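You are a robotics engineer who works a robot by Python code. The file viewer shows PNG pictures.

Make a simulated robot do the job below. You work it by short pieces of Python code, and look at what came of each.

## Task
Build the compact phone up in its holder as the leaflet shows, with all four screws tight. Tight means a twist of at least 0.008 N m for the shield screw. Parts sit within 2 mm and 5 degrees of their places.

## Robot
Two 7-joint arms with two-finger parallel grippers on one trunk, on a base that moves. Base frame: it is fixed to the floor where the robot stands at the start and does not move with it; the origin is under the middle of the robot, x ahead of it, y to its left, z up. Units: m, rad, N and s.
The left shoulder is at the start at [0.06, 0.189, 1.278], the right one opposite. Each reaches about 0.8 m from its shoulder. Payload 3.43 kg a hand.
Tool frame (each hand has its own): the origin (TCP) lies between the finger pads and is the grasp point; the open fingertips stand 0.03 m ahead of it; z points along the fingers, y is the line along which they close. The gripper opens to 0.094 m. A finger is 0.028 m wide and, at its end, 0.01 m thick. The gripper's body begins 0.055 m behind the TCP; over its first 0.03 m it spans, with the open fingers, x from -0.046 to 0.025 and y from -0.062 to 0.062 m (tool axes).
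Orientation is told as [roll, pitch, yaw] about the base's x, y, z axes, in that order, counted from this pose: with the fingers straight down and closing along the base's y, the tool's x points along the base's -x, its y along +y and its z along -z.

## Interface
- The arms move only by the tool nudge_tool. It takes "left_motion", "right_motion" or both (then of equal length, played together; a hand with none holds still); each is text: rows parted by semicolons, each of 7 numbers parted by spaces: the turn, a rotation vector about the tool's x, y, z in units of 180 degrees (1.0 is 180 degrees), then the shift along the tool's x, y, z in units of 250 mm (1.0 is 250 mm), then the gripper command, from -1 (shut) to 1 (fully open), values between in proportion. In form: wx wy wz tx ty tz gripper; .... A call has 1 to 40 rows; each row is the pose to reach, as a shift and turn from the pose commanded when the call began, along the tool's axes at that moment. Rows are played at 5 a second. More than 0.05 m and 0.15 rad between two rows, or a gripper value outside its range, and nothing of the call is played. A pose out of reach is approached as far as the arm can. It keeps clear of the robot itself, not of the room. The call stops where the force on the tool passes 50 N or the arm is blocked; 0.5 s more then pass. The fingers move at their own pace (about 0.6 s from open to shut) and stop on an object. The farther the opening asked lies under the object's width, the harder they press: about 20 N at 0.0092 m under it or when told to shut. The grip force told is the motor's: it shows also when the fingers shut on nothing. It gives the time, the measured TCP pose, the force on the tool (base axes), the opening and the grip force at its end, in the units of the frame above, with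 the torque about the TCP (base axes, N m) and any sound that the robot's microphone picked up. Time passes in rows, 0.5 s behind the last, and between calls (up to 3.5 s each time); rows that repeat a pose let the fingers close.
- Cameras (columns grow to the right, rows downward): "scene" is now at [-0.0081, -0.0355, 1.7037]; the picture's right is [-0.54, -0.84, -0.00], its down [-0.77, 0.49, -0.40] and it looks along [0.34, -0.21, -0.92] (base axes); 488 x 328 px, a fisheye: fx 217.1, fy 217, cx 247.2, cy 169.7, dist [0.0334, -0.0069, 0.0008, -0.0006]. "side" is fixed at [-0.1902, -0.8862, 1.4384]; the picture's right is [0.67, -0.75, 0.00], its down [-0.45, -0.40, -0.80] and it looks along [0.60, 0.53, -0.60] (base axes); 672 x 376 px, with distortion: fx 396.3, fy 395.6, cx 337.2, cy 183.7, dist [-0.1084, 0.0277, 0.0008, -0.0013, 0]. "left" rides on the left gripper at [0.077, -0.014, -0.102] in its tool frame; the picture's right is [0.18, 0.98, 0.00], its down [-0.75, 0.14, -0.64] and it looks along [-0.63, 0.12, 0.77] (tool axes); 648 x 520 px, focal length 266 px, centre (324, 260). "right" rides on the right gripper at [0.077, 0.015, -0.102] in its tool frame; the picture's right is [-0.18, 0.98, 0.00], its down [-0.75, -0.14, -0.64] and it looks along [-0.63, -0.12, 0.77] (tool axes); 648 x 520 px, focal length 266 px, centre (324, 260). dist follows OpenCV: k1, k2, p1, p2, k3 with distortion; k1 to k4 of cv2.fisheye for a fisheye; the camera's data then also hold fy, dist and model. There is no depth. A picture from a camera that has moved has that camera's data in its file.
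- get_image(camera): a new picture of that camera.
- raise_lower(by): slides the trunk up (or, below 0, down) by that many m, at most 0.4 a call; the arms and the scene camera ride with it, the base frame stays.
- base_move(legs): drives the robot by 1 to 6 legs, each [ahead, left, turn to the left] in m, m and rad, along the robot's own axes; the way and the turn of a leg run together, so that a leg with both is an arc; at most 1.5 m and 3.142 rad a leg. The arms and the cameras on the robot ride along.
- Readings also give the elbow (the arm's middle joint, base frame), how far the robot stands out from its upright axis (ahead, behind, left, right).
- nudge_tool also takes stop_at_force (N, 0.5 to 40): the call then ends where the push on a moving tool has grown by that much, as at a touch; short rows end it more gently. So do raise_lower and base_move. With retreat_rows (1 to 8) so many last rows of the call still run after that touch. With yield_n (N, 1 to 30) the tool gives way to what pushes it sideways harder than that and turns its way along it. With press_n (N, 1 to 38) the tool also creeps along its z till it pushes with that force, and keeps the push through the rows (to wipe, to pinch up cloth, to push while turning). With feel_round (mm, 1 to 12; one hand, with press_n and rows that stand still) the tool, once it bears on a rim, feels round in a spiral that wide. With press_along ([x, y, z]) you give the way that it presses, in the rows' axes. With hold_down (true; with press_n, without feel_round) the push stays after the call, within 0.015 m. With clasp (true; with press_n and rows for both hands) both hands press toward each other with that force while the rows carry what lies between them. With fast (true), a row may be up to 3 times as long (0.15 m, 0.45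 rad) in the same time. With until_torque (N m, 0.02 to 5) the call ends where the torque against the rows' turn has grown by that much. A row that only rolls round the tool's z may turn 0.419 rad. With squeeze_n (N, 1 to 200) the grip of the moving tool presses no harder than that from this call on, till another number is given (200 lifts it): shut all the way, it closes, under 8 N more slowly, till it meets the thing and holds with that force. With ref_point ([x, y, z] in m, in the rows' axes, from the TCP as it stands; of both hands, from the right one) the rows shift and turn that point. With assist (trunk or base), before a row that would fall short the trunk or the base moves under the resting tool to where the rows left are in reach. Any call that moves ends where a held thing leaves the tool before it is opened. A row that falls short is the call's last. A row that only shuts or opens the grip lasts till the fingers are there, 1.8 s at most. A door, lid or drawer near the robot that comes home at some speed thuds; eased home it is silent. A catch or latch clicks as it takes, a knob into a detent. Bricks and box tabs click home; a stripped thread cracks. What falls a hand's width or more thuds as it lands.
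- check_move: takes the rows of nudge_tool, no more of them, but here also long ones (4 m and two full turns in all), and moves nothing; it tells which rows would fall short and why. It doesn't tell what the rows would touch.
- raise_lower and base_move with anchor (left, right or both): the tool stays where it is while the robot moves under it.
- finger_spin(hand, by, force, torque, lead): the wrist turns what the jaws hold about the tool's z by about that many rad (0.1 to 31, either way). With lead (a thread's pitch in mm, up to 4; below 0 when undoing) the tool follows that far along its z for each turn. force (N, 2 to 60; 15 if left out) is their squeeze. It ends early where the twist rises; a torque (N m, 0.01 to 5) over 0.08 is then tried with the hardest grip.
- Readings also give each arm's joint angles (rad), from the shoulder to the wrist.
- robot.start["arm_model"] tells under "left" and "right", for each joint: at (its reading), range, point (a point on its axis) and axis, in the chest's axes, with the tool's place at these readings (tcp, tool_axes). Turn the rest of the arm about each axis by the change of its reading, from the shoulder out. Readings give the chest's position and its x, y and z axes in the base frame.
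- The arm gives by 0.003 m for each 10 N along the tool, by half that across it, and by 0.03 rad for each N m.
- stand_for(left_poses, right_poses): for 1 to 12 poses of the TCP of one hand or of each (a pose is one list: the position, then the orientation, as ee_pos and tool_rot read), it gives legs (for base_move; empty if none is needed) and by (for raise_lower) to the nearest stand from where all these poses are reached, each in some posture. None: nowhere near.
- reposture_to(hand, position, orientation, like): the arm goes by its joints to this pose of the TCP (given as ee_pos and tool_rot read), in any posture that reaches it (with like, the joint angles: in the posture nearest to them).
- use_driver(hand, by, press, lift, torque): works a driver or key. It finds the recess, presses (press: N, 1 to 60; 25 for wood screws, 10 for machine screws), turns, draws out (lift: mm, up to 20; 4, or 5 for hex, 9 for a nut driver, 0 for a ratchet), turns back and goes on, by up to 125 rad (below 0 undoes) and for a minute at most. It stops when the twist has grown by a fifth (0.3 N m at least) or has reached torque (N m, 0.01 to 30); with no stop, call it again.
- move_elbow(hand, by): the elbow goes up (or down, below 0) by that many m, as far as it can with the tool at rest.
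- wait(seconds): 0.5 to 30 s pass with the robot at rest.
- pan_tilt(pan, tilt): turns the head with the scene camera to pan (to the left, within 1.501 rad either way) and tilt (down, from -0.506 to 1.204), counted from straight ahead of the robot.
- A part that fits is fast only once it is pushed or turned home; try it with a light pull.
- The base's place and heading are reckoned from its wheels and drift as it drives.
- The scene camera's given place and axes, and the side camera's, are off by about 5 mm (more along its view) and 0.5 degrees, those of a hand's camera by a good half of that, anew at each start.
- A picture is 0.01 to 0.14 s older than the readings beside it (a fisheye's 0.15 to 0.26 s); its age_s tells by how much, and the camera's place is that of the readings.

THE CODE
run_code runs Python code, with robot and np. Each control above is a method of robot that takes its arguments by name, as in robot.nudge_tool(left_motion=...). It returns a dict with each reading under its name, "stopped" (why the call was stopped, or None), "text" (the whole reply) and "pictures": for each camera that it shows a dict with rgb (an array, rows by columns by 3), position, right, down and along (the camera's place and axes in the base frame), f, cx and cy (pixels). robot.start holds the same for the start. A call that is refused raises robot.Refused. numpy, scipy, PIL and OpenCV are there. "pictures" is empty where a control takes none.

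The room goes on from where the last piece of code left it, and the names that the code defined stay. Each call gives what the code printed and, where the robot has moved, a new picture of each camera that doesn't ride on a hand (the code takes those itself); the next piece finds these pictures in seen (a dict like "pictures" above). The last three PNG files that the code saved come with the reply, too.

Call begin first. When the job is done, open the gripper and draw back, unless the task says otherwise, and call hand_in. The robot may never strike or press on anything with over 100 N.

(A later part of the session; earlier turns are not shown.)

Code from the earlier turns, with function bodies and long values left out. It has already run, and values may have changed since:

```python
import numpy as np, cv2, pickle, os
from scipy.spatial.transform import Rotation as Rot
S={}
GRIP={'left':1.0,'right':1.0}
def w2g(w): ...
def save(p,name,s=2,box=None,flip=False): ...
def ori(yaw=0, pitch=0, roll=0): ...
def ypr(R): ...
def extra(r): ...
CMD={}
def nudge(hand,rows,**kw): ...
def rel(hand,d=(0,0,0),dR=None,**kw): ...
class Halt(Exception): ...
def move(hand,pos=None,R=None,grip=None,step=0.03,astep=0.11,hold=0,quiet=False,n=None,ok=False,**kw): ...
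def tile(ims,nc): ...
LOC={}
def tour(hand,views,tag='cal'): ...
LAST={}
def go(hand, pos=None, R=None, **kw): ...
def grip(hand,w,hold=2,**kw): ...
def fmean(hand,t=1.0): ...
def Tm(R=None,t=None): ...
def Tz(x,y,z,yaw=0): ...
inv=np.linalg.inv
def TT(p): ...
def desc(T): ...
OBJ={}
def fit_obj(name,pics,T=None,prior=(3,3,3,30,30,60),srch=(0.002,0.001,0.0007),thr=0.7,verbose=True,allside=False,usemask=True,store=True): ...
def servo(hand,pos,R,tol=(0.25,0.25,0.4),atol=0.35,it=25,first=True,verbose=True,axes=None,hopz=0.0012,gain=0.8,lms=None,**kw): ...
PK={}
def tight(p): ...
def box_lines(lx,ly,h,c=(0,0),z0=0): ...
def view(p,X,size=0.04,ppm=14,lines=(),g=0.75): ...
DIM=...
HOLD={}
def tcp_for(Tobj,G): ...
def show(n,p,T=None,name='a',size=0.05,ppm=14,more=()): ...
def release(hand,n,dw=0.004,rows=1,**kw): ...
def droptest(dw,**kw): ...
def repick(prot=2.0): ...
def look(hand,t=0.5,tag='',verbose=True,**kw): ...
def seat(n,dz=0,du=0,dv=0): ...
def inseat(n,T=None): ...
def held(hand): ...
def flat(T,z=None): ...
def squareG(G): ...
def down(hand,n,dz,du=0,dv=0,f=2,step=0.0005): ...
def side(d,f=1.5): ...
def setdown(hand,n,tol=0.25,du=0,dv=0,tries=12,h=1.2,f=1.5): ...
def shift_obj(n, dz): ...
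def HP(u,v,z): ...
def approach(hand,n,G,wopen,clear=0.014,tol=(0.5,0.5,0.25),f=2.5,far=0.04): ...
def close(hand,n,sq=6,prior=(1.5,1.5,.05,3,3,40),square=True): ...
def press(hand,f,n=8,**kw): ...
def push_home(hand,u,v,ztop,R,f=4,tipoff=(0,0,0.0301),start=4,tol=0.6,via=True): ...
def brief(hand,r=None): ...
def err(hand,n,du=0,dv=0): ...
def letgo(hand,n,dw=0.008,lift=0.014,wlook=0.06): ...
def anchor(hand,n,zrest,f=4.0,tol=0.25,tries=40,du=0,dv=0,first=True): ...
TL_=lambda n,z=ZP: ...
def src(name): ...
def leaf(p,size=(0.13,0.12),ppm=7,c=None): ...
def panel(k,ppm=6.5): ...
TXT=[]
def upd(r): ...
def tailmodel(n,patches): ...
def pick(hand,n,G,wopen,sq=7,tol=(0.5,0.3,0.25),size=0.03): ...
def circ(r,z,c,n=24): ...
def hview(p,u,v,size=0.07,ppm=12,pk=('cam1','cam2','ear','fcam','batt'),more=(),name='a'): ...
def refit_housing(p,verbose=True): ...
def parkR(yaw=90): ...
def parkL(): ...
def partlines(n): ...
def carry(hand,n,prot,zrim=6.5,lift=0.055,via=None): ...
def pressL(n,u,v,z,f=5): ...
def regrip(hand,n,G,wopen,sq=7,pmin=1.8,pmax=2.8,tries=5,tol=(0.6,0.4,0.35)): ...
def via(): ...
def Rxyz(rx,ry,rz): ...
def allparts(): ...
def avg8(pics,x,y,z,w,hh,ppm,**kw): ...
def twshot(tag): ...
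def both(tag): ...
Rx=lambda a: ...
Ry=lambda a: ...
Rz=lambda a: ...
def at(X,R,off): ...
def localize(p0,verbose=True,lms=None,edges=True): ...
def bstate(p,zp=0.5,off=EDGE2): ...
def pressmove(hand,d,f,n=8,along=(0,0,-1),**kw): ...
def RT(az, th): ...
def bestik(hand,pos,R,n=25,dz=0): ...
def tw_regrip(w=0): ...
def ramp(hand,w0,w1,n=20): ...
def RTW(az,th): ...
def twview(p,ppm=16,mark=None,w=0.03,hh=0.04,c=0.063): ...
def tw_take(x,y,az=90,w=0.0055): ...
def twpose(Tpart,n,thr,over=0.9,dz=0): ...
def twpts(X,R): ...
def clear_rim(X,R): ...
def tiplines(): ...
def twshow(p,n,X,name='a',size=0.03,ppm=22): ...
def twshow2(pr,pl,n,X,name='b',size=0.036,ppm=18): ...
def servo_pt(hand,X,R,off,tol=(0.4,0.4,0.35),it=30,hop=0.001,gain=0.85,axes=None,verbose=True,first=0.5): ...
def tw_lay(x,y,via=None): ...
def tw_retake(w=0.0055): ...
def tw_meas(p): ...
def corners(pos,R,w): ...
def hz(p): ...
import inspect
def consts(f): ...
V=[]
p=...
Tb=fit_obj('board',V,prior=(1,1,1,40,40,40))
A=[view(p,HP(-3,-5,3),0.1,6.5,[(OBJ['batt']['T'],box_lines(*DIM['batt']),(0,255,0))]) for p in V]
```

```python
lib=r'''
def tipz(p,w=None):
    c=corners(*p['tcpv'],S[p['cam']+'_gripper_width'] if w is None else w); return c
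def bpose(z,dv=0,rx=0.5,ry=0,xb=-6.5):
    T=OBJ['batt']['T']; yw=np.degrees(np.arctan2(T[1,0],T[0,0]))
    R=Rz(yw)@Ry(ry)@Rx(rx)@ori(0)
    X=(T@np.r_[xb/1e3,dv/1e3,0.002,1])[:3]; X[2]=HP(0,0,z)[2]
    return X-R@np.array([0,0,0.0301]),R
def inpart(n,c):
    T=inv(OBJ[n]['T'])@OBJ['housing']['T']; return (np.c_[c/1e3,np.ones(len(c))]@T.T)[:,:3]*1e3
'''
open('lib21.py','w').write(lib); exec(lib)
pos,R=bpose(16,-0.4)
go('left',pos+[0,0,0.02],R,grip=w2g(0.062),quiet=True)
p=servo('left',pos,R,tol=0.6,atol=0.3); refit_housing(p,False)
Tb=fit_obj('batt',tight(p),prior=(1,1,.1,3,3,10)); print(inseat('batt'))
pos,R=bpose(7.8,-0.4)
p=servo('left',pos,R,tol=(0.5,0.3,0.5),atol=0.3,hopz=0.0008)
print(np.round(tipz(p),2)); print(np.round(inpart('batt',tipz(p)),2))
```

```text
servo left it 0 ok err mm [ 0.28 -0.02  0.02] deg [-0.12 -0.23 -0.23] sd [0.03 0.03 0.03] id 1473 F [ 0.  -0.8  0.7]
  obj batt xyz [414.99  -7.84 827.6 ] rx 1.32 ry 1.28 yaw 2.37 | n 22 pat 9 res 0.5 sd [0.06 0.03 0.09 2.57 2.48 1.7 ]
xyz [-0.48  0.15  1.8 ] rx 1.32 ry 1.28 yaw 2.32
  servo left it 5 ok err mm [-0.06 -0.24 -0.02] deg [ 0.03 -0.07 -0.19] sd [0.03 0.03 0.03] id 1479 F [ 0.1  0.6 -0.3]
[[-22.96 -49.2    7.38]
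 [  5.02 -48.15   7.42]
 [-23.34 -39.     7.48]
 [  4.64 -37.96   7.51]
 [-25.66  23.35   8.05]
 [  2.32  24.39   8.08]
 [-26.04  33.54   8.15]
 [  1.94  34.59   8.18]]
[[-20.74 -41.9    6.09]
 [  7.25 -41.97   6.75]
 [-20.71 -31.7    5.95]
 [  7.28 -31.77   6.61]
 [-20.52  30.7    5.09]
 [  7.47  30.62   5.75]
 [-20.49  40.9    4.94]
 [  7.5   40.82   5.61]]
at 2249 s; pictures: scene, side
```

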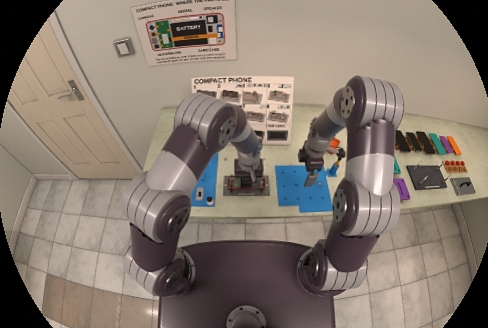

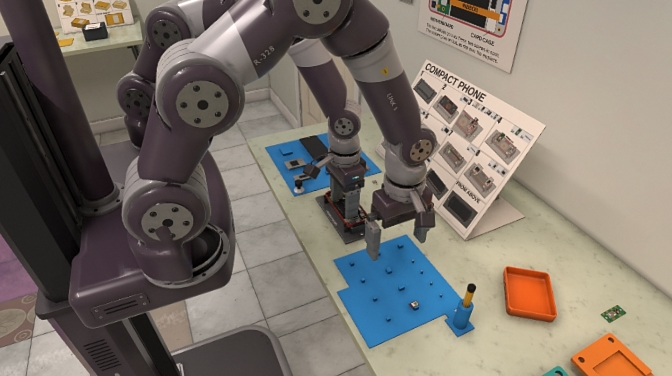

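```python
pos,R=bpose(3.2,-0.4)
r=move('left',pos,CMD['left'][1],n=8,stop_at_force=1.5,ok=True)
p=look('left',verbose=False); refit_housing(p,False)
print(np.round(tipz(p),2)); 
Tb=fit_obj('batt',tight(p),prior=(1,1,.3,10,10,10)); print(inseat('batt'))
print(np.round(inpart('batt',tipz(p)),2)); print(fmean('left',0.6))
save(p,'c',4,box=(160,110,500,300))
```

```text
left p [ 0.4082 -0.0092  0.86  ] ypr [ 2.18 -0.    0.46] F [ 0.3 -0.6  0.7] w 0.0624 gf 0.0 stop stopped in row 8 (left hand): the force on the tool changed 
[[-23.84 -49.35   3.44]
 [  4.14 -48.33   3.46]
 [-24.22 -39.16   3.53]
 [  3.77 -38.13   3.55]
 [-26.51  23.2    4.11]
 [  1.48  24.22   4.13]
 [-26.88  33.39   4.21]
 [  1.1   34.42   4.23]]
  obj batt xyz [415.18  -7.8  827.25] rx 1.40 ry 1.07 yaw 2.27 | n 19 pat 8 res 0.3 sd [0.13 0.04 0.19 4.3  4.5  2.04]
xyz [-0.21  0.2   1.45] rx 1.40 ry 1.07 yaw 2.19
[[-21.71 -42.18   2.62]
 [  6.28 -42.21   3.16]
 [-21.7  -31.98   2.46]
 [  6.29 -32.01   3.01]
 [-21.62  30.41   1.52]
 [  6.38  30.38   2.06]
 [-21.6   40.61   1.36]
 [  6.39  40.58   1.9 ]]
[0.0242 0.1196 0.16  ]
at 2252 s; pictures: scene, side, c.png
```

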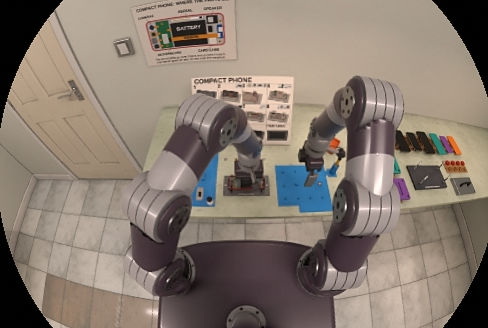

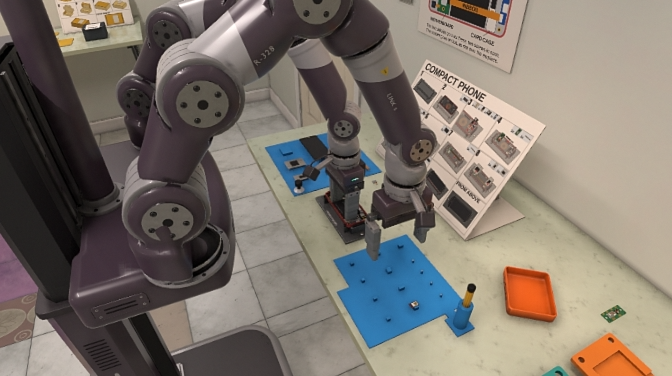

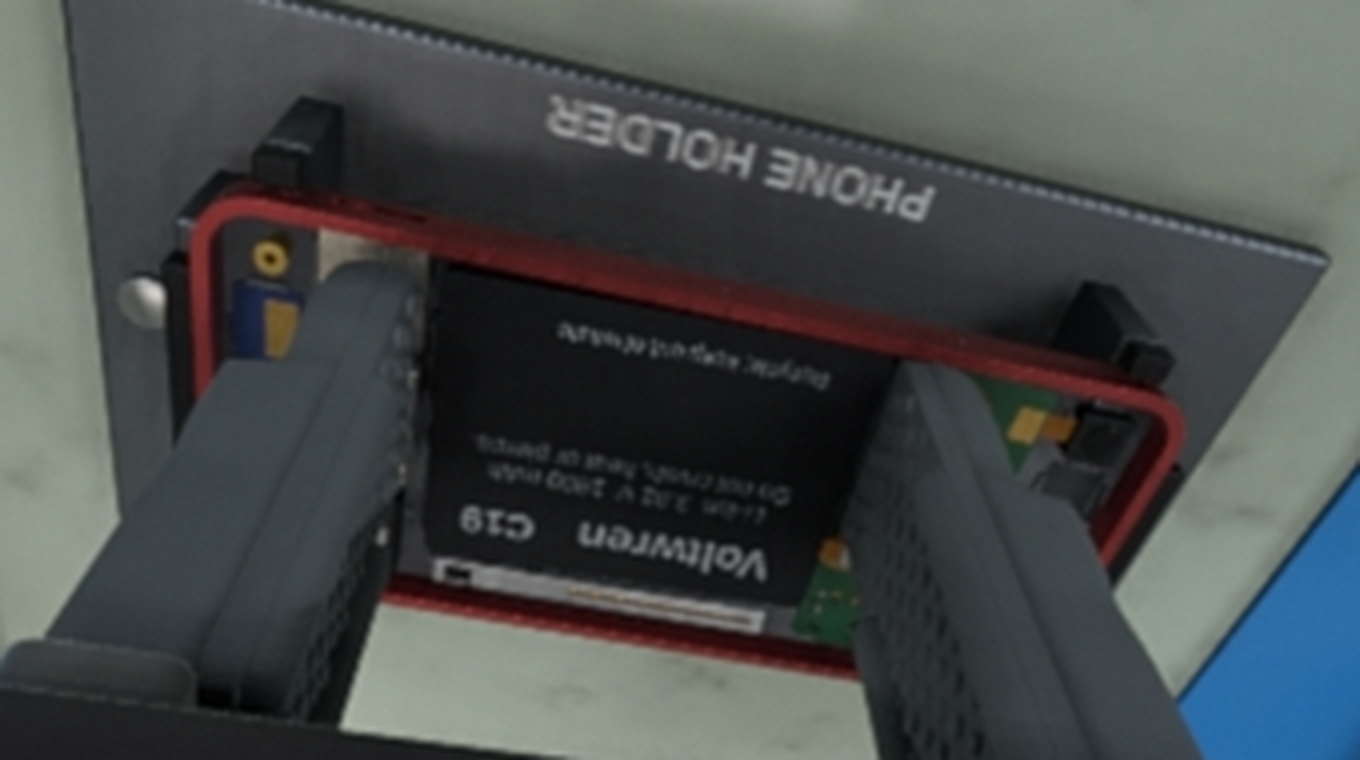

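```python
c,Rc=CMD['left']
def row(d,g): return np.r_[np.zeros(3),Rc.T@np.array(d)*1e-3/0.25,g]
rows=[row((0,0,0),-1),row((0.3,0.35,-0.1),-1)]+[row((0.6,0.7,-0.25),-1)]*6
r=nudge('left',rows,squeeze_n=3); brief('left')
p=look('left',verbose=False); refit_housing(p,False)
print(np.round(tipz(p),2)); 
Tb=fit_obj('batt',tight(p),prior=(1,1,.5,15,15,15)); print(inseat('batt'))
print(np.round(inpart('batt',tipz(p)),2)); print(fmean('left',0.6))
save(p,'c',4,box=(160,110,500,300))
```

```text
left p [ 0.4084 -0.0085  0.86  ] ypr [ 2.18 -0.23  0.69] F [-2.4 -0.3  2.7] w 0.0588 gf 4.1 stop 
[[-23.85 -46.74   3.31]
 [  4.14 -45.78   3.25]
 [-24.19 -36.55   3.43]
 [  3.79 -35.59   3.36]
 [-26.21  22.21   4.08]
 [  1.77  23.17   4.01]
 [-26.56  32.41   4.19]
 [  1.42  33.37   4.12]]
  obj batt xyz [415.25  -7.89 827.37] rx 1.64 ry 0.99 yaw 2.13 | n 19 pat 9 res 0.3 sd [0.17 0.04 0.25 4.55 5.08 2.06]
xyz [-0.15  0.09  1.57] rx 1.64 ry 0.99 yaw 2.00
[[-21.54 -39.53   2.5 ]
 [  6.46 -39.54   2.92]
 [-21.54 -29.34   2.32]
 [  6.46 -29.34   2.74]
 [-21.51  29.46   1.29]
 [  6.49  29.45   1.7 ]
 [-21.51  39.65   1.11]
 [  6.49  39.65   1.52]]
[-1.3245 -0.0646  2.75  ]
at 2255 s; pictures: scene, side, c.png
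```

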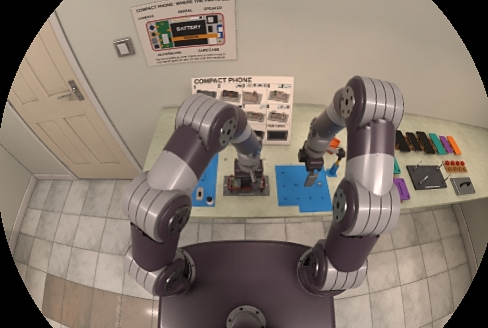

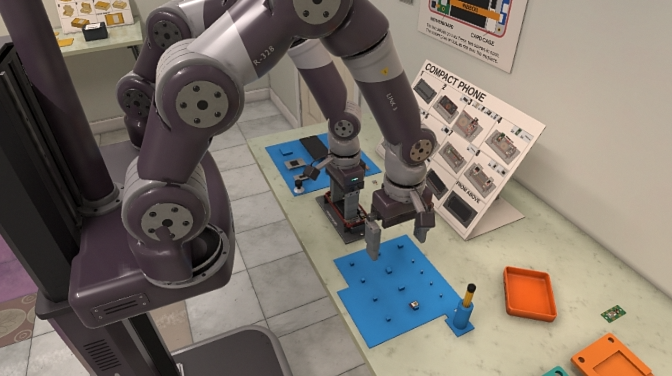

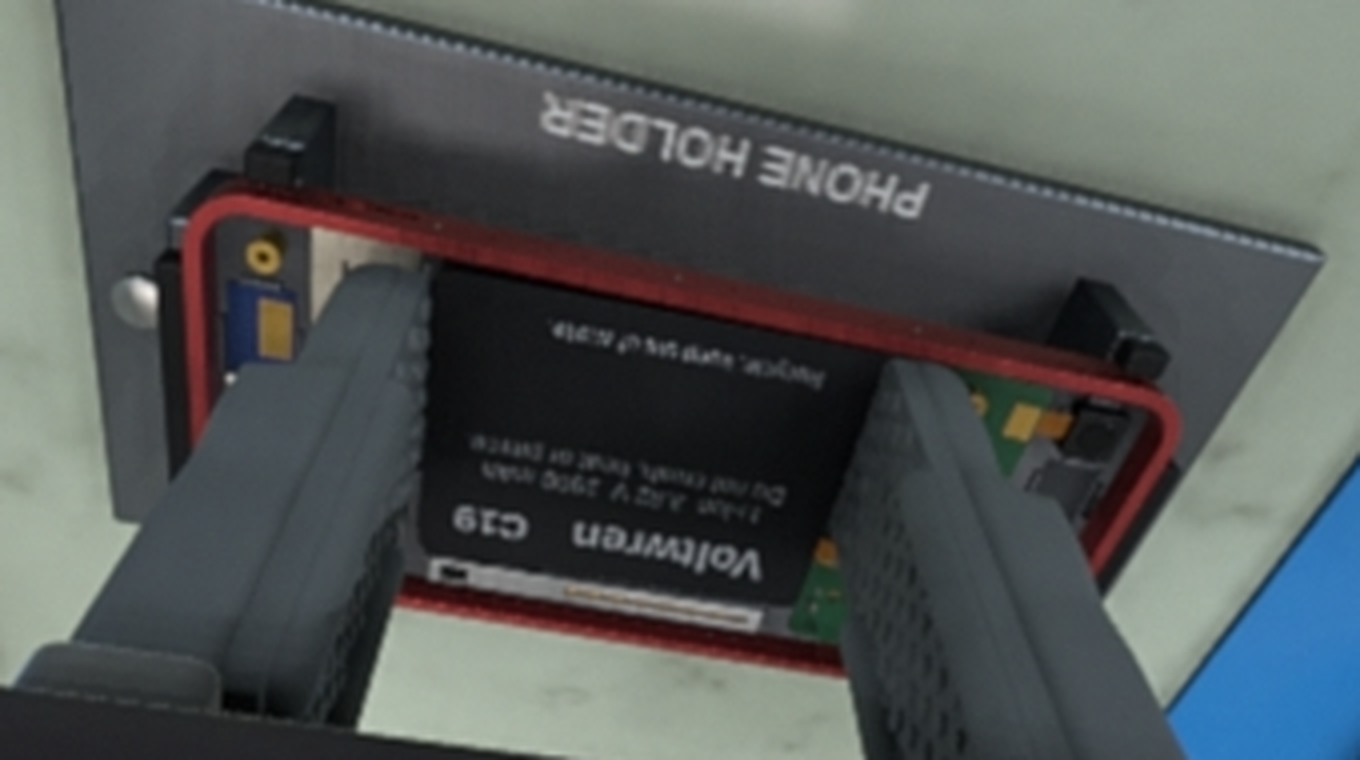

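```python
c,Rc=CMD['left']
rows=[row((0,0,0.6),-1),row((0,0,1.2),-1),row((0.1,0,1.8),-1),row((0.2,0,2.4),-1),row((0.3,0,3.0),-1),row((0.5,0,3.7),-1),row((0.7,0,4.5),-1)]
r=nudge('left',rows,stop_at_force=5); brief('left')
p=look('left',verbose=False); refit_housing(p,False)
print(np.round(tipz(p),2)); 
T0=OBJ['batt']['T'].copy(); G0=inv(TT(LOC[p['id']-1]))@T0
Tb=fit_obj('batt',tight(p),TT(p)@G0,prior=(1,1,1,25,25,15)); print(inseat('batt'))
print(np.round(inpart('batt',tipz(p)),2)); print(fmean('left',0.6))
save(p,'c',4,box=(160,110,500,300))
```

```text
left p [ 0.41   -0.0082  0.8647] ypr [ 2.18 -0.34  0.74] F [-2.2  1.7 -0.3] w 0.0588 gf 4.1 stop 
[[-22.02 -46.34   7.34]
 [  5.96 -45.36   7.23]
 [-22.38 -36.14   7.46]
 [  5.61 -35.17   7.36]
 [-24.42  22.62   8.19]
 [  3.56  23.59   8.08]
 [-24.77  32.81   8.31]
 [  3.21  33.78   8.21]]
  obj batt xyz [416.81  -7.4  831.88] rx 1.42 ry -1.47 yaw 1.41 | n 8 pat 2 res 0.1 sd [0.37 0.14 0.57 6.99 8.2  3.79]
xyz [1.35 0.41 6.08] rx 1.42 ry -1.47 yaw 1.28
[[-20.65 -39.72   2.77]
 [  7.34 -39.39   1.94]
 [-20.77 -29.52   2.64]
 [  7.21 -29.19   1.81]
 [-21.49  29.27   1.93]
 [  6.5   29.6    1.1 ]
 [-21.61  39.47   1.8 ]
 [  6.38  39.8    0.97]]
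[-1.7338 -0.352   0.    ]
at 2258 s; pictures: scene, side, c.png
```

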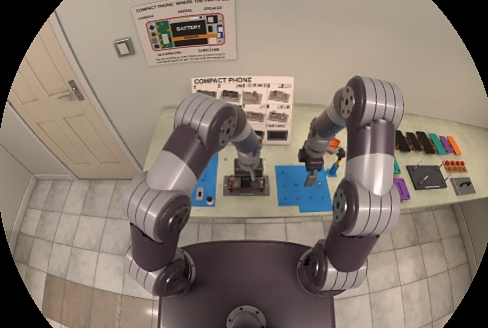

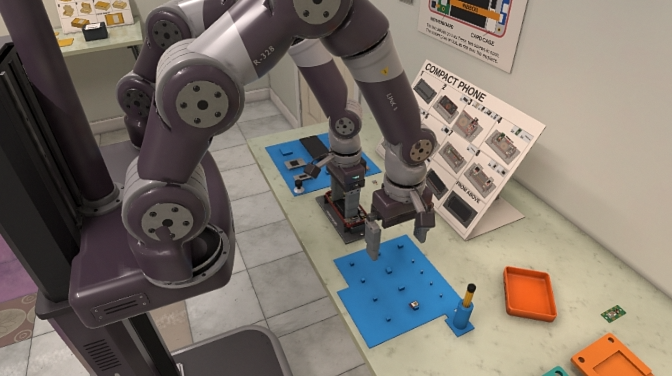

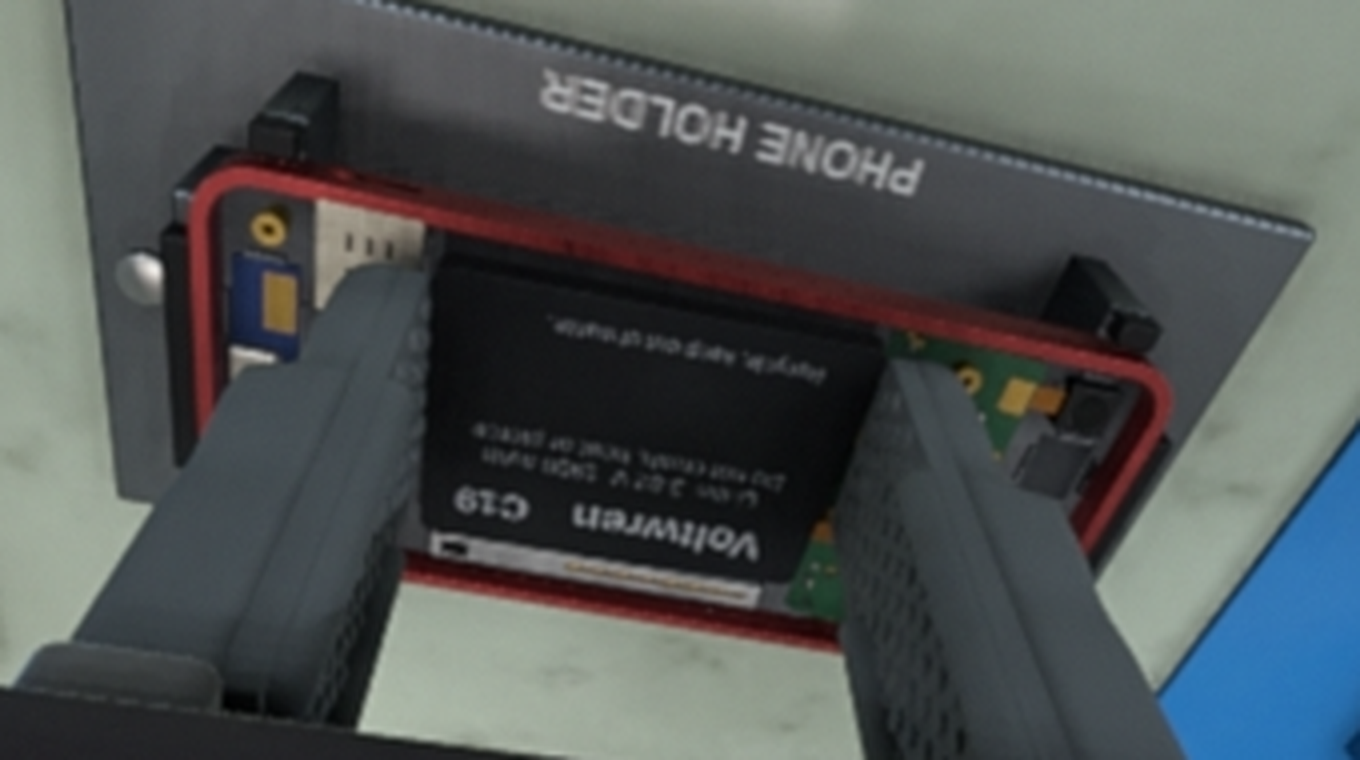

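```python
p=LAST['left']
for z0,ry in [(3.5,5),(4,7),(3,4),(3.5,8)]:
    Tg=seat('batt',z0,0.3,0.3)@Tm(Rz(2)@Ry(ry)@Rx(1.5),np.zeros(3))
    Tb=fit_obj('batt',tight(p),Tg,prior=(2,1,2,60,60,20),store=False,srch=(0.003,0.0015,0.0007)); print('   ',inseat('batt',Tb))
OBJ['batt']['T']=Tb
def boxH(n):
    lx,ly,h=DIM[n]; T=inv(OBJ['housing']['T'])@OBJ[n]['T']
    return np.array([(T@np.r_[sx*lx/2e3,sy*ly/2e3,0,1])[:3]*1e3 for sx in(-1,1) for sy in(-1,1)])
print(np.round(boxH('batt'),2)); print(np.round(inpart('batt',tipz(p)),2))
show('batt',p,size=0.09,ppm=7,name='c')
```

```text
obj batt xyz [415.99  -7.52 829.58] rx 0.50 ry 7.24 yaw 1.44 | n 22 pat 9 res 0.4 sd [0.2  0.04 0.27 3.95 4.25 1.87]
    xyz [0.54 0.29 3.78] rx 0.50 ry 7.24 yaw 1.31
  obj batt xyz [415.98  -7.52 829.61] rx 0.50 ry 7.26 yaw 1.44 | n 22 pat 9 res 0.4 sd [0.21 0.04 0.26 3.94 4.25 1.9 ]
    xyz [0.53 0.29 3.81] rx 0.50 ry 7.26 yaw 1.31
  obj batt xyz [416.    -7.52 829.57] rx 0.50 ry 7.22 yaw 1.44 | n 22 pat 9 res 0.4 sd [0.2  0.04 0.27 3.97 4.25 1.86]
    xyz [0.55 0.3  3.77] rx 0.50 ry 7.22 yaw 1.31
  obj batt xyz [415.99  -7.52 829.6 ] rx 0.50 ry 7.25 yaw 1.44 | n 22 pat 9 res 0.4 sd [0.22 0.04 0.26 3.93 4.25 1.91]
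    xyz [0.53 0.29 3.8 ] rx 0.50 ry 7.25 yaw 1.31
[[-24.72 -36.23   6.38]
 [-26.    22.75   6.89]
 [ 19.91 -35.21   0.7 ]
 [ 18.62  23.77   1.21]]
[[-20.18 -39.65   1.35]
 [  7.61 -39.29   4.78]
 [-20.31 -29.45   1.37]
 [  7.47 -29.09   4.8 ]
 [-21.09  29.34   1.48]
 [  6.69  29.7    4.91]
 [-21.23  39.54   1.5 ]
 [  6.56  39.9    4.93]]
at 2258 s; pictures: c.png
```

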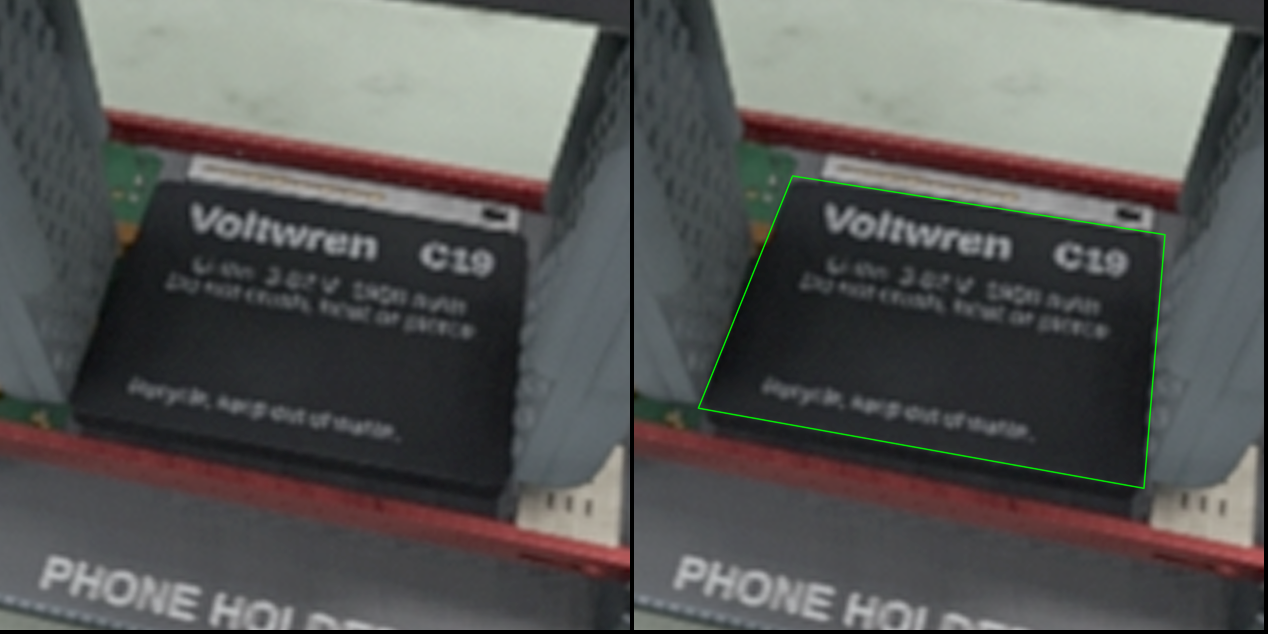

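```python
lib=r'''
def swing(hand,X,dR,d=(0,0,0),n=8,g=None,**kw):
    # turn the commanded pose about world point X by rotvec dR (deg), and shift by d (mm)
    c,Rc=CMD[hand]; rows=[]; g=GRIP[hand] if g is None else g
    for i in range(1,n+1):
        Q=Rot.from_rotvec(np.radians(dR)*i/n).as_matrix(); q=X+Q@(c-X)+np.array(d)*1e-3*i/n
        rows.append(np.r_[Rot.from_matrix(Rc.T@Q@Rc).as_rotvec()/np.pi,Rc.T@(q-c)/0.25,g])
    r=nudge(hand,rows,**kw); brief(hand); return r
def boxH(n):
    lx,ly,h=DIM[n]; T=inv(OBJ['housing']['T'])@OBJ[n]['T']
    return np.array([(T@np.r_[sx*lx/2e3,sy*ly/2e3,0,1])[:3]*1e3 for sx in(-1,1) for sy in(-1,1)])
'''
open('lib21.py','a').write(lib); exec(lib)
r=swing('left',HP(-22,-6,8.5),(0,7.8,0),(-1.0,0,0.7),n=10,stop_at_force=4)
p=look('left',verbose=False); refit_housing(p,False); print(np.round(tipz(p),2)); 
Tb=fit_obj('batt',tight(p),prior=(2,1,2,60,60,20),srch=(0.003,0.0015,0.0007)); print(inseat('batt'))
print(np.round(boxH('batt'),2)); print(np.round(inpart('batt',tipz(p)),2)); print(fmean('left',0.6))
show('batt',p,size=0.09,ppm=7,name='c')
```

```text
left p [ 0.414  -0.0085  0.8616] ypr [ 2.46 -7.68  1.15] F [-0.8  0.5  1.4] w 0.0589 gf 4.0 stop 
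[[-22.6  -47.14   7.45]
 [  5.14 -46.07   3.76]
 [-22.96 -36.95   7.65]
 [  4.77 -35.88   3.97]
 [-25.08  21.8    8.84]
 [  2.65  22.87   5.15]
 [-25.45  31.99   9.05]
 [  2.29  33.06   5.36]]
  obj batt xyz [415.11  -7.96 829.08] rx 0.17 ry 7.57 yaw 2.28 | n 19 pat 8 res 0.4 sd [0.19 0.05 0.29 4.82 5.61 2.19]
xyz [-0.21 -0.28  3.28] rx 0.17 ry 7.57 yaw 2.15
[[-24.98 -37.11   6.16]
 [-27.17  21.84   6.34]
 [ 19.59 -35.44   0.23]
 [ 17.4   23.52   0.41]]
[[-20.68 -39.61   1.57]
 [  7.32 -39.57   1.57]
 [-20.69 -29.41   1.75]
 [  7.31 -29.37   1.75]
 [-20.76  29.38   2.76]
 [  7.24  29.42   2.76]
 [-20.77  39.58   2.93]
 [  7.23  39.62   2.94]]
[ 0.295  0.074 -0.27 ]
at 2262 s; pictures: scene, side, c.png
```

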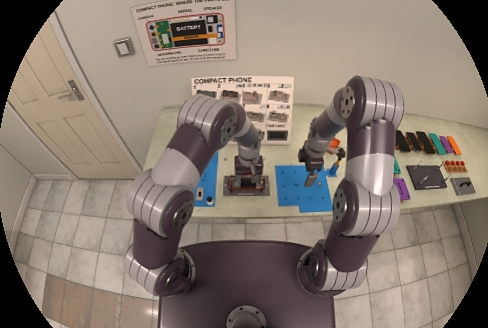

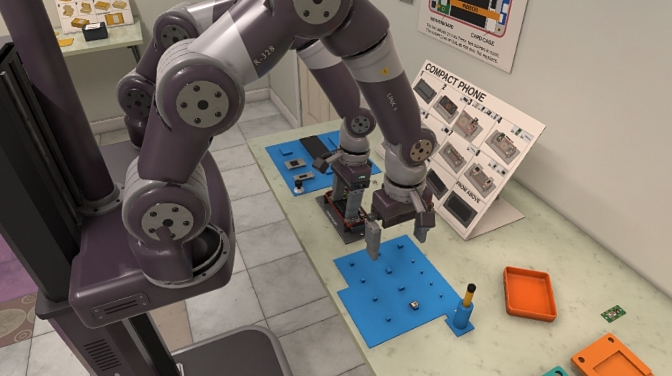

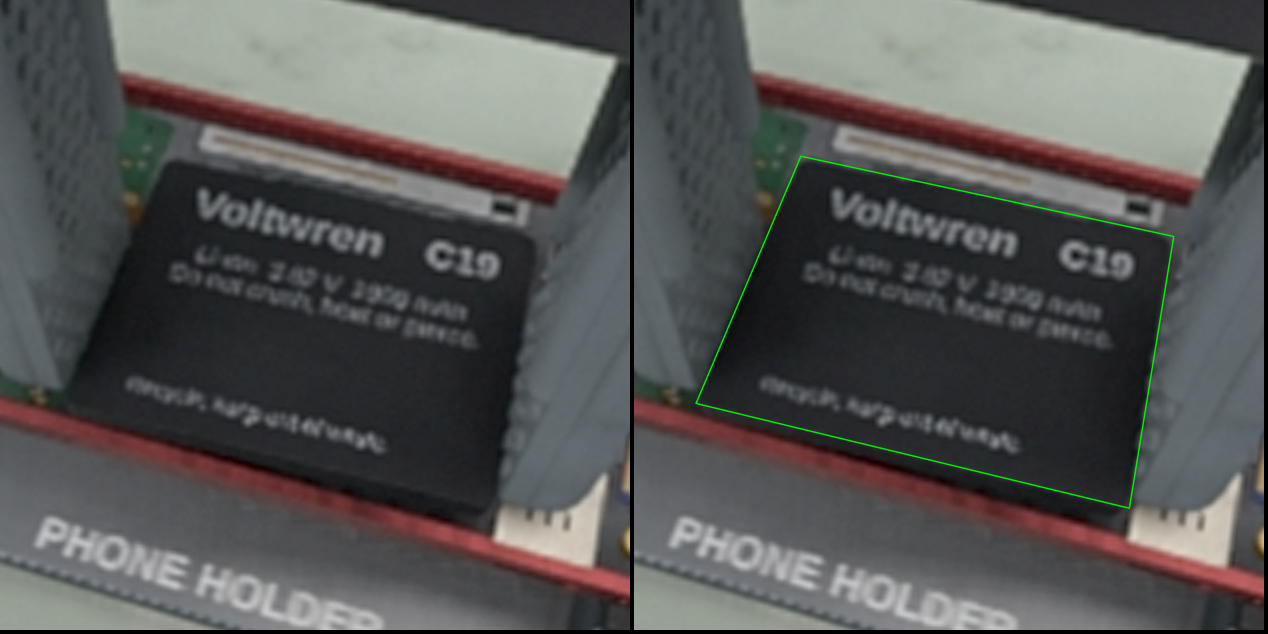

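```python
c,Rc=CMD['left']
def row(d,g): return np.r_[np.zeros(3),Rc.T@np.array(d)*1e-3/0.25,g]
rows=[row((0,0,0.7),-1),row((0,0,1.5),-1),row((-0.5,0,1.6),-1),row((-1.5,0,1.6),-1),row((-2.5,0,1.6),-1),row((-3.4,0,1.5),-1)]
r=nudge('left',rows,stop_at_force=2.5); brief('left')
Gp=inv(TT(p))@OBJ['batt']['T']
def bchk():
    global p
    p=look('left',verbose=False); refit_housing(p,False); print(np.round(tipz(p),2)[[2,3,4,5,6]].tolist()); 
    Tb=fit_obj('batt',tight(p),TT(p)@Gp,prior=(2,1,2,60,60,20),srch=(0.003,0.0015,0.0007)); print(inseat('batt'))
    print(np.round(boxH('batt'),2).tolist()); print(np.round(inpart('batt',tipz(p)),2)[2:6].tolist()); print(fmean('left',0.6))
    show('batt',p,size=0.09,ppm=7,name='c')
bchk()
```

```text
left p [ 0.4092 -0.0081  0.8641] ypr [ 2.35 -7.56  1.09] F [-1.3 -0.8  0.3] w 0.0588 gf 4.1 stop 
[[-26.65, -36.25, 9.42], [1.08, -35.17, 5.72], [-28.78, 22.5, 10.62], [-1.04, 23.58, 6.92], [-29.14, 32.69, 10.83]]
  obj batt xyz [411.38  -7.29 830.94] rx 0.32 ry 7.49 yaw 2.37 | n 18 pat 8 res 0.3 sd [0.19 0.05 0.29 4.91 5.86 2.21]
xyz [-3.96  0.41  5.14] rx 0.32 ry 7.49 yaw 2.22
[[-28.71, -36.45, 7.91], [-30.95, 22.5, 8.23], [15.87, -34.73, 2.04], [13.63, 24.23, 2.37]]
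[[-20.64, -29.36, 1.77], [7.36, -29.36, 1.72], [-20.65, 29.43, 2.65], [7.35, 29.43, 2.6]]
[-0.1566 -0.1664  0.06  ]
at 2264 s; pictures: scene, side, c.png
```

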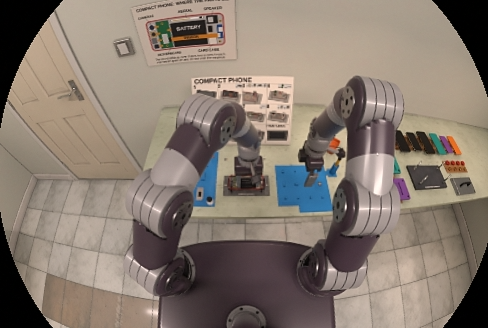

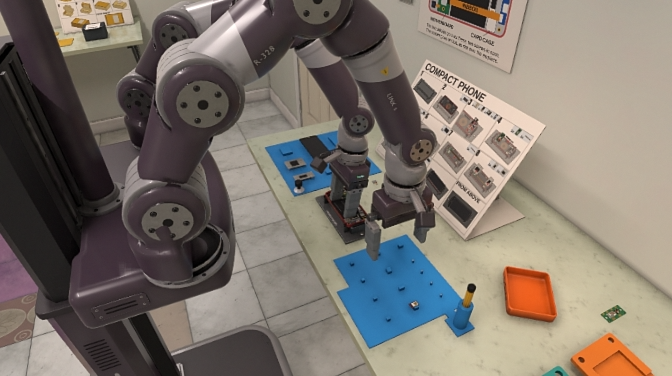

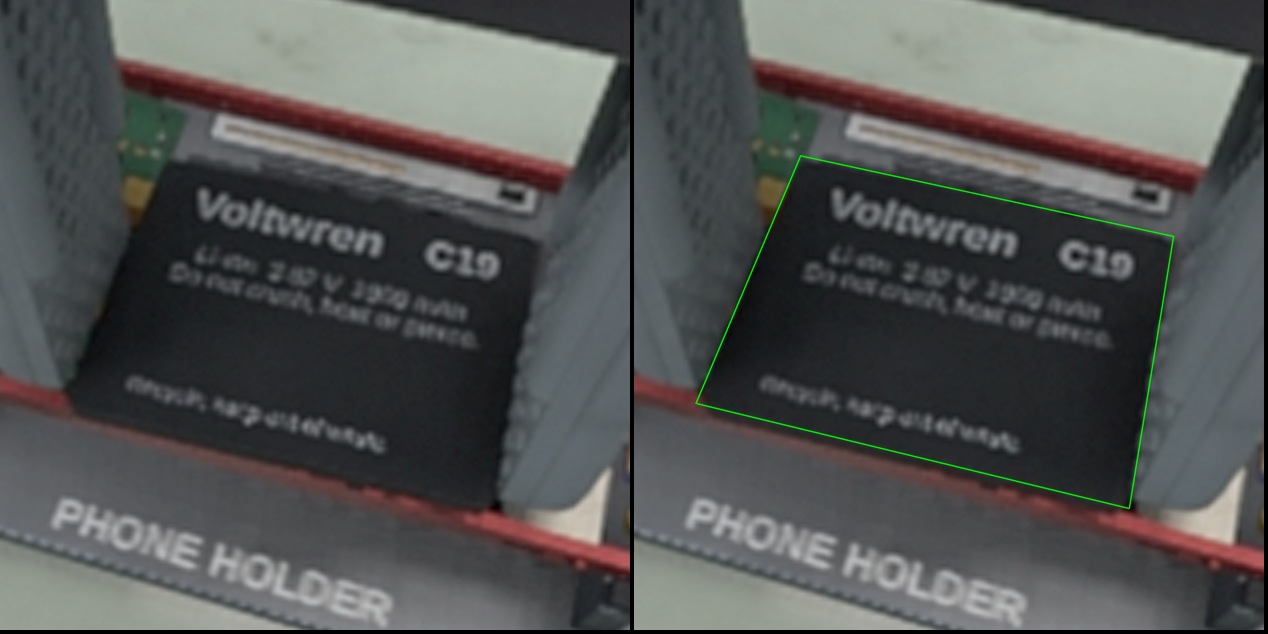

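```python
Gp=inv(TT(p))@OBJ['batt']['T']
r=rel('left',(0,0,0.004),n=4,stop_at_force=2)
r=swing('left',HP(-25,-6,12),(-0.5,-7.5,0),(0,0,1),n=10)
robot.wait(seconds=4); bchk()
```

```text
left p [ 0.4093 -0.0072  0.8693] ypr [ 2.35 -7.56  1.2 ] F [-0.4 -0.2 -0.3] w 0.0588 gf 4.3 stop 
left p [ 0.4058 -0.0071  0.8719] ypr [ 2.23 -0.63  0.29] F [ 1.   0.3 -0.1] w 0.0588 gf 3.9 stop 
[[-26.1, -35.97, 15.23], [1.88, -34.92, 14.96], [-28.31, 22.79, 15.5], [-0.33, 23.84, 15.23], [-28.69, 32.98, 15.55]]
  obj batt xyz [412.31  -7.08 838.74] rx -0.88 ry 0.48 yaw 2.27 | n 20 pat 8 res 0.3 sd [0.19 0.05 0.29 4.61 5.6  2.2 ]
xyz [-3.01  0.63 12.94] rx -0.88 ry 0.48 yaw 2.12
[[-27.98, -36.2, 13.58], [-30.17, 22.75, 12.67], [16.99, -34.54, 13.2], [14.8, 24.42, 12.3]]
[[-20.63, -29.36, 1.67], [7.37, -29.34, 1.63], [-20.66, 29.43, 2.84], [7.34, 29.44, 2.8]]
[ 0.165   0.0719 -0.22  ]
at 2273 s; pictures: scene, side, c.png
```

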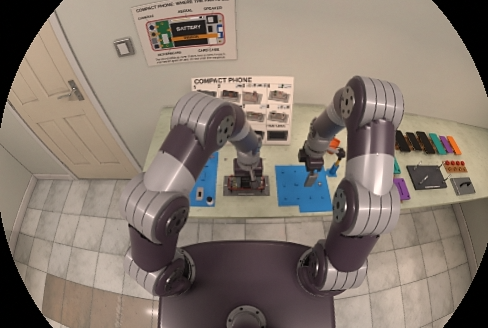

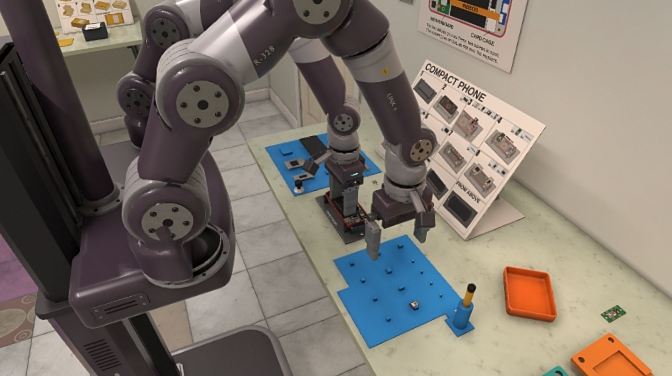

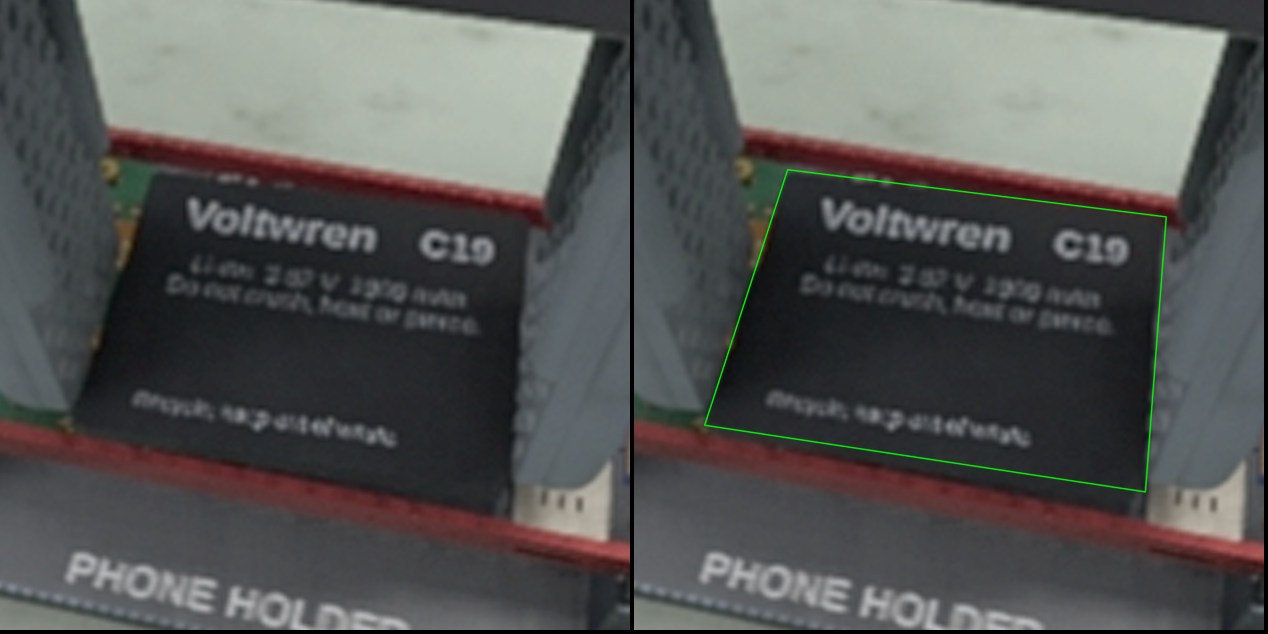

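```python
ids=[k for k in sorted(LOC) if k>=p['id']-2]
def g_(q): return cv2.resize(cv2.cvtColor(q['rgb'],cv2.COLOR_RGB2GRAY).astype(np.float32),None,fx=4,fy=4,interpolation=cv2.INTER_CUBIC)
ref=g_(LOC[ids[0]])
for box in [(275,225,305,240),(315,228,350,243),(300,185,330,200),(335,190,365,208)]:
    x0,y0,x1,y1=[4*b for b in box]; out=[]
    for k in ids[1:]:
        res=cv2.matchTemplate(g_(LOC[k])[y0-12:y1+12,x0-12:x1+12],ref[y0:y1,x0:x1],cv2.TM_CCOEFF_NORMED); _,mx,_,l=cv2.minMaxLoc(res); out.append(((l[0]-12)/4,(l[1]-12)/4,round(mx,2)))
    print(box,out)
HOLD['left']=inv(TT(p))@OBJ['batt']['T']; print(desc(HOLD['left']))
```

```text
(275, 225, 305, 240) [(0.0, 0.0, 1.0), (0.0, 0.0, 0.99)]
(315, 228, 350, 243) [(0.0, 0.0, 0.99), (0.0, -0.25, 0.97)]
(300, 185, 330, 200) [(0.0, 0.0, 1.0), (0.0, 0.0, 0.99)]
(335, 190, 365, 208) [(0.0, 0.0, 0.98), (0.0, 0.0, 0.96)]
xyz [-6.65 -0.09 32.33] rx 178.86 ry 0.08 yaw -179.97
at 2273 s; pictures: none, as the robot has not moved
```

```python
lib=r'''
def path(hand,pts,R=None,step=0.008,astep=0.05,**kw):
    # one call through several TCP points, with soft start and end
    c,Rc=CMD[hand]; R=Rc if R is None else R; P=np.array([c]+[np.asarray(q,float) for q in pts]); L=np.r_[0,np.cumsum(np.linalg.norm(np.diff(P,axis=0),axis=1))]
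    w=Rot.from_matrix(Rc.T@R).as_rotvec(); n=int(min(40,max(3,np.ceil(1.3*L[-1]/step),np.ceil(1.3*np.linalg.norm(w)/astep)))); rows=[]
    for i in range(1,n+1):
        t=i/n; s=0.45*t+0.55*(3*t*t-2*t**3); q=np.array([np.interp(s*L[-1],L,P[:,k]) for k in range(3)])
        rows.append(np.r_[w*s/np.pi,Rc.T@(q-c)/0.25,GRIP[hand]])
    r=nudge(hand,rows,**kw); brief(hand)
    if r['stopped'] or 'reach' in ' '.join(extra(r)): raise Halt('path ended early')
    return r
'''
open('lib21.py','a').write(lib); exec(lib)
Tt=Tz(0.3825,0.3264,0.811); pos,R=tcp_for(Tt,HOLD['left']); print(pos,ypr(R))
c=CMD['left'][0]
path('left',[(0.404,0.135,c[2]),(0.402,0.165,pos[2]+0.010)],R,step=0.007)
path('left',[pos+[0,0,0.008]],R,step=0.007)
p=look('left'); Tb=fit_obj('batt',tight(p),TT(p)@HOLD['left'],prior=(1,.5,.5,20,20,20)); print(desc(inv(TT(p))@Tb))
save(p,'c',2)
```

```text
[0.3759 0.3258 0.8433] [ 0.03 -0.08  1.14]
left p [0.4016 0.163  0.854 ] ypr [ 0.23 -0.06  1.03] F [ 0.4  0.5 -0.4] w 0.0588 gf 3.9 stop 
left p [0.3749 0.3264 0.8501] ypr [ 0.23 -0.06  1.03] F [ 0.1  0.8 -0.1] w 0.0588 gf 4.0 stop 
  loc left 1486 n 70 med 0.12 d [ 0.24  0.66  0.2  -0.16  0.4   1.82] sd [0.03 0.04 0.03] tcp [375.71 325.44 850.89] [ 0.28 -0.1   1.02]
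  obj batt xyz [382.24 325.96 818.57] rx 0.01 ry 0.38 yaw 0.30 | n 20 pat 8 res 0.3 sd [0.16 0.05 0.25 4.53 4.98 2.16]
xyz [-6.59 -0.09 32.31] rx 179.00 ry -0.28 yaw 179.98
at 2287 s; pictures: scene, side, c.png
```

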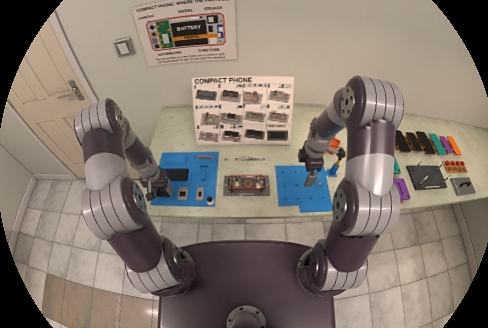

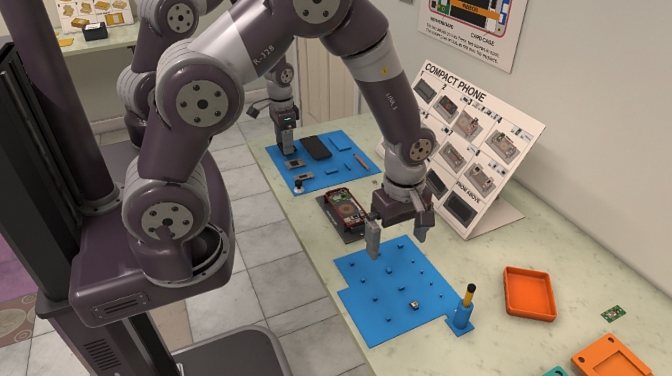

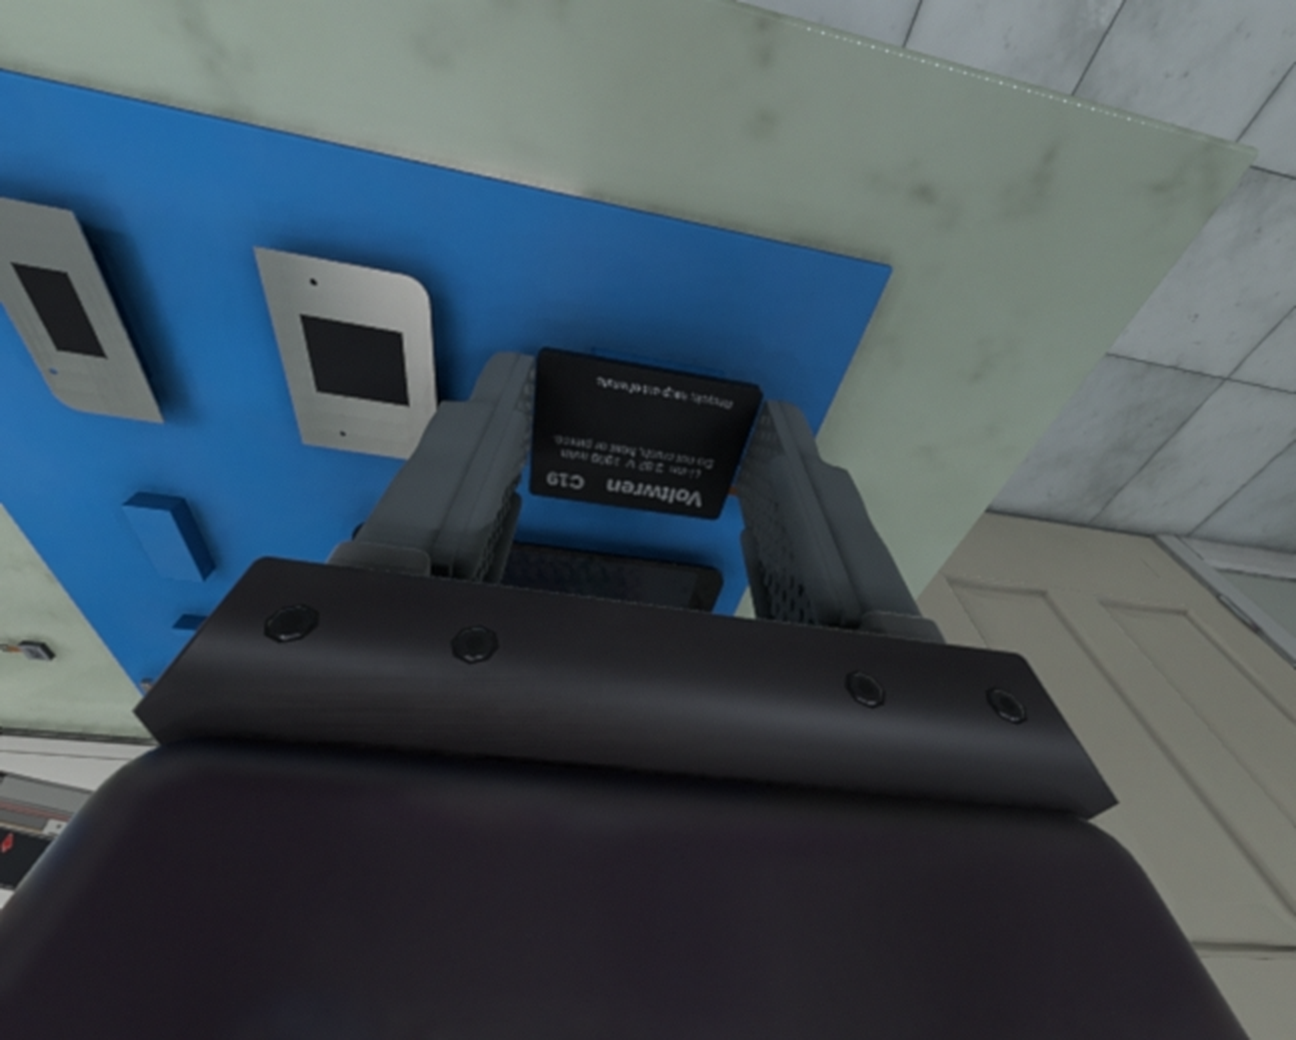

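```python
r=move('left',pos+[0,0,-0.0006],R,n=12,stop_at_force=1.2,ok=True)
p=look('left',verbose=False); print(desc(TT(p)@HOLD['left']), fmean('left',0.5))
grip('left',0.068,hold=3)
rel('left',(0,0,0.02),n=6,quiet=True)
p=look('left',verbose=False); fit_obj('batt',tight(p),Tt,prior=(2,2,.05,2,2,40))
go('left',(0.40,0.25,0.90),ori(0),grip=1,quiet=True)
V=[]
for (x,y,z,yw) in [(0.42,0.03,0.885,0),(0.42,0.03,0.885,60),(0.42,0.02,0.885,110),(0.42,0.04,0.885,-60)]:
    go('left',(x,y,z),ori(yw),quiet=True); p=look('left',verbose=False); refit_housing(p,False); V.append(tight(p))
Tb=fit_obj('board',V,prior=(1,1,1,40,40,40)); print(inseat('board'))
A=[view(p,HP(0,42,3),0.07,9.3,[(OBJ['board']['T'],box_lines(*DIM['board']),(0,255,0))]) for p in V]
save(tile(A,2),'c',1)
```

```text
left p [0.3737 0.3253 0.8431] ypr [ 0.23 -0.06  1.03] F [-0.1  1.2  0.7] w 0.0588 gf 4.2 stop stopped in row 12 (left hand): the force on the tool changed
xyz [381.25 325.83 811.28] rx -0.14 ry -0.00 yaw 0.25 [ 0.1558  0.0679 -0.07  ]
left p [0.3735 0.3251 0.8431] ypr [-0.06  0.11  0.92] F [-0.7  0.2  0.5] w 0.0677 gf 0.1 stop 
  obj batt xyz [381.57 325.63 811.  ] rx 0.02 ry -0.00 yaw -0.01 | n 23 pat 8 res 0.5 sd [0.04 0.03 0.05 1.89 1.84 1.88]
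  obj board xyz [418.87  35.17 827.43] rx 7.62 ry 0.10 yaw -0.01 | n 129 pat 8 res 0.5 sd [0.02 0.02 0.04 5.52 2.72 1.14]
xyz [-0.12  0.02  1.63] rx 7.62 ry 0.10 yaw -0.03
at 2311 s; pictures: scene, side, c.png
```

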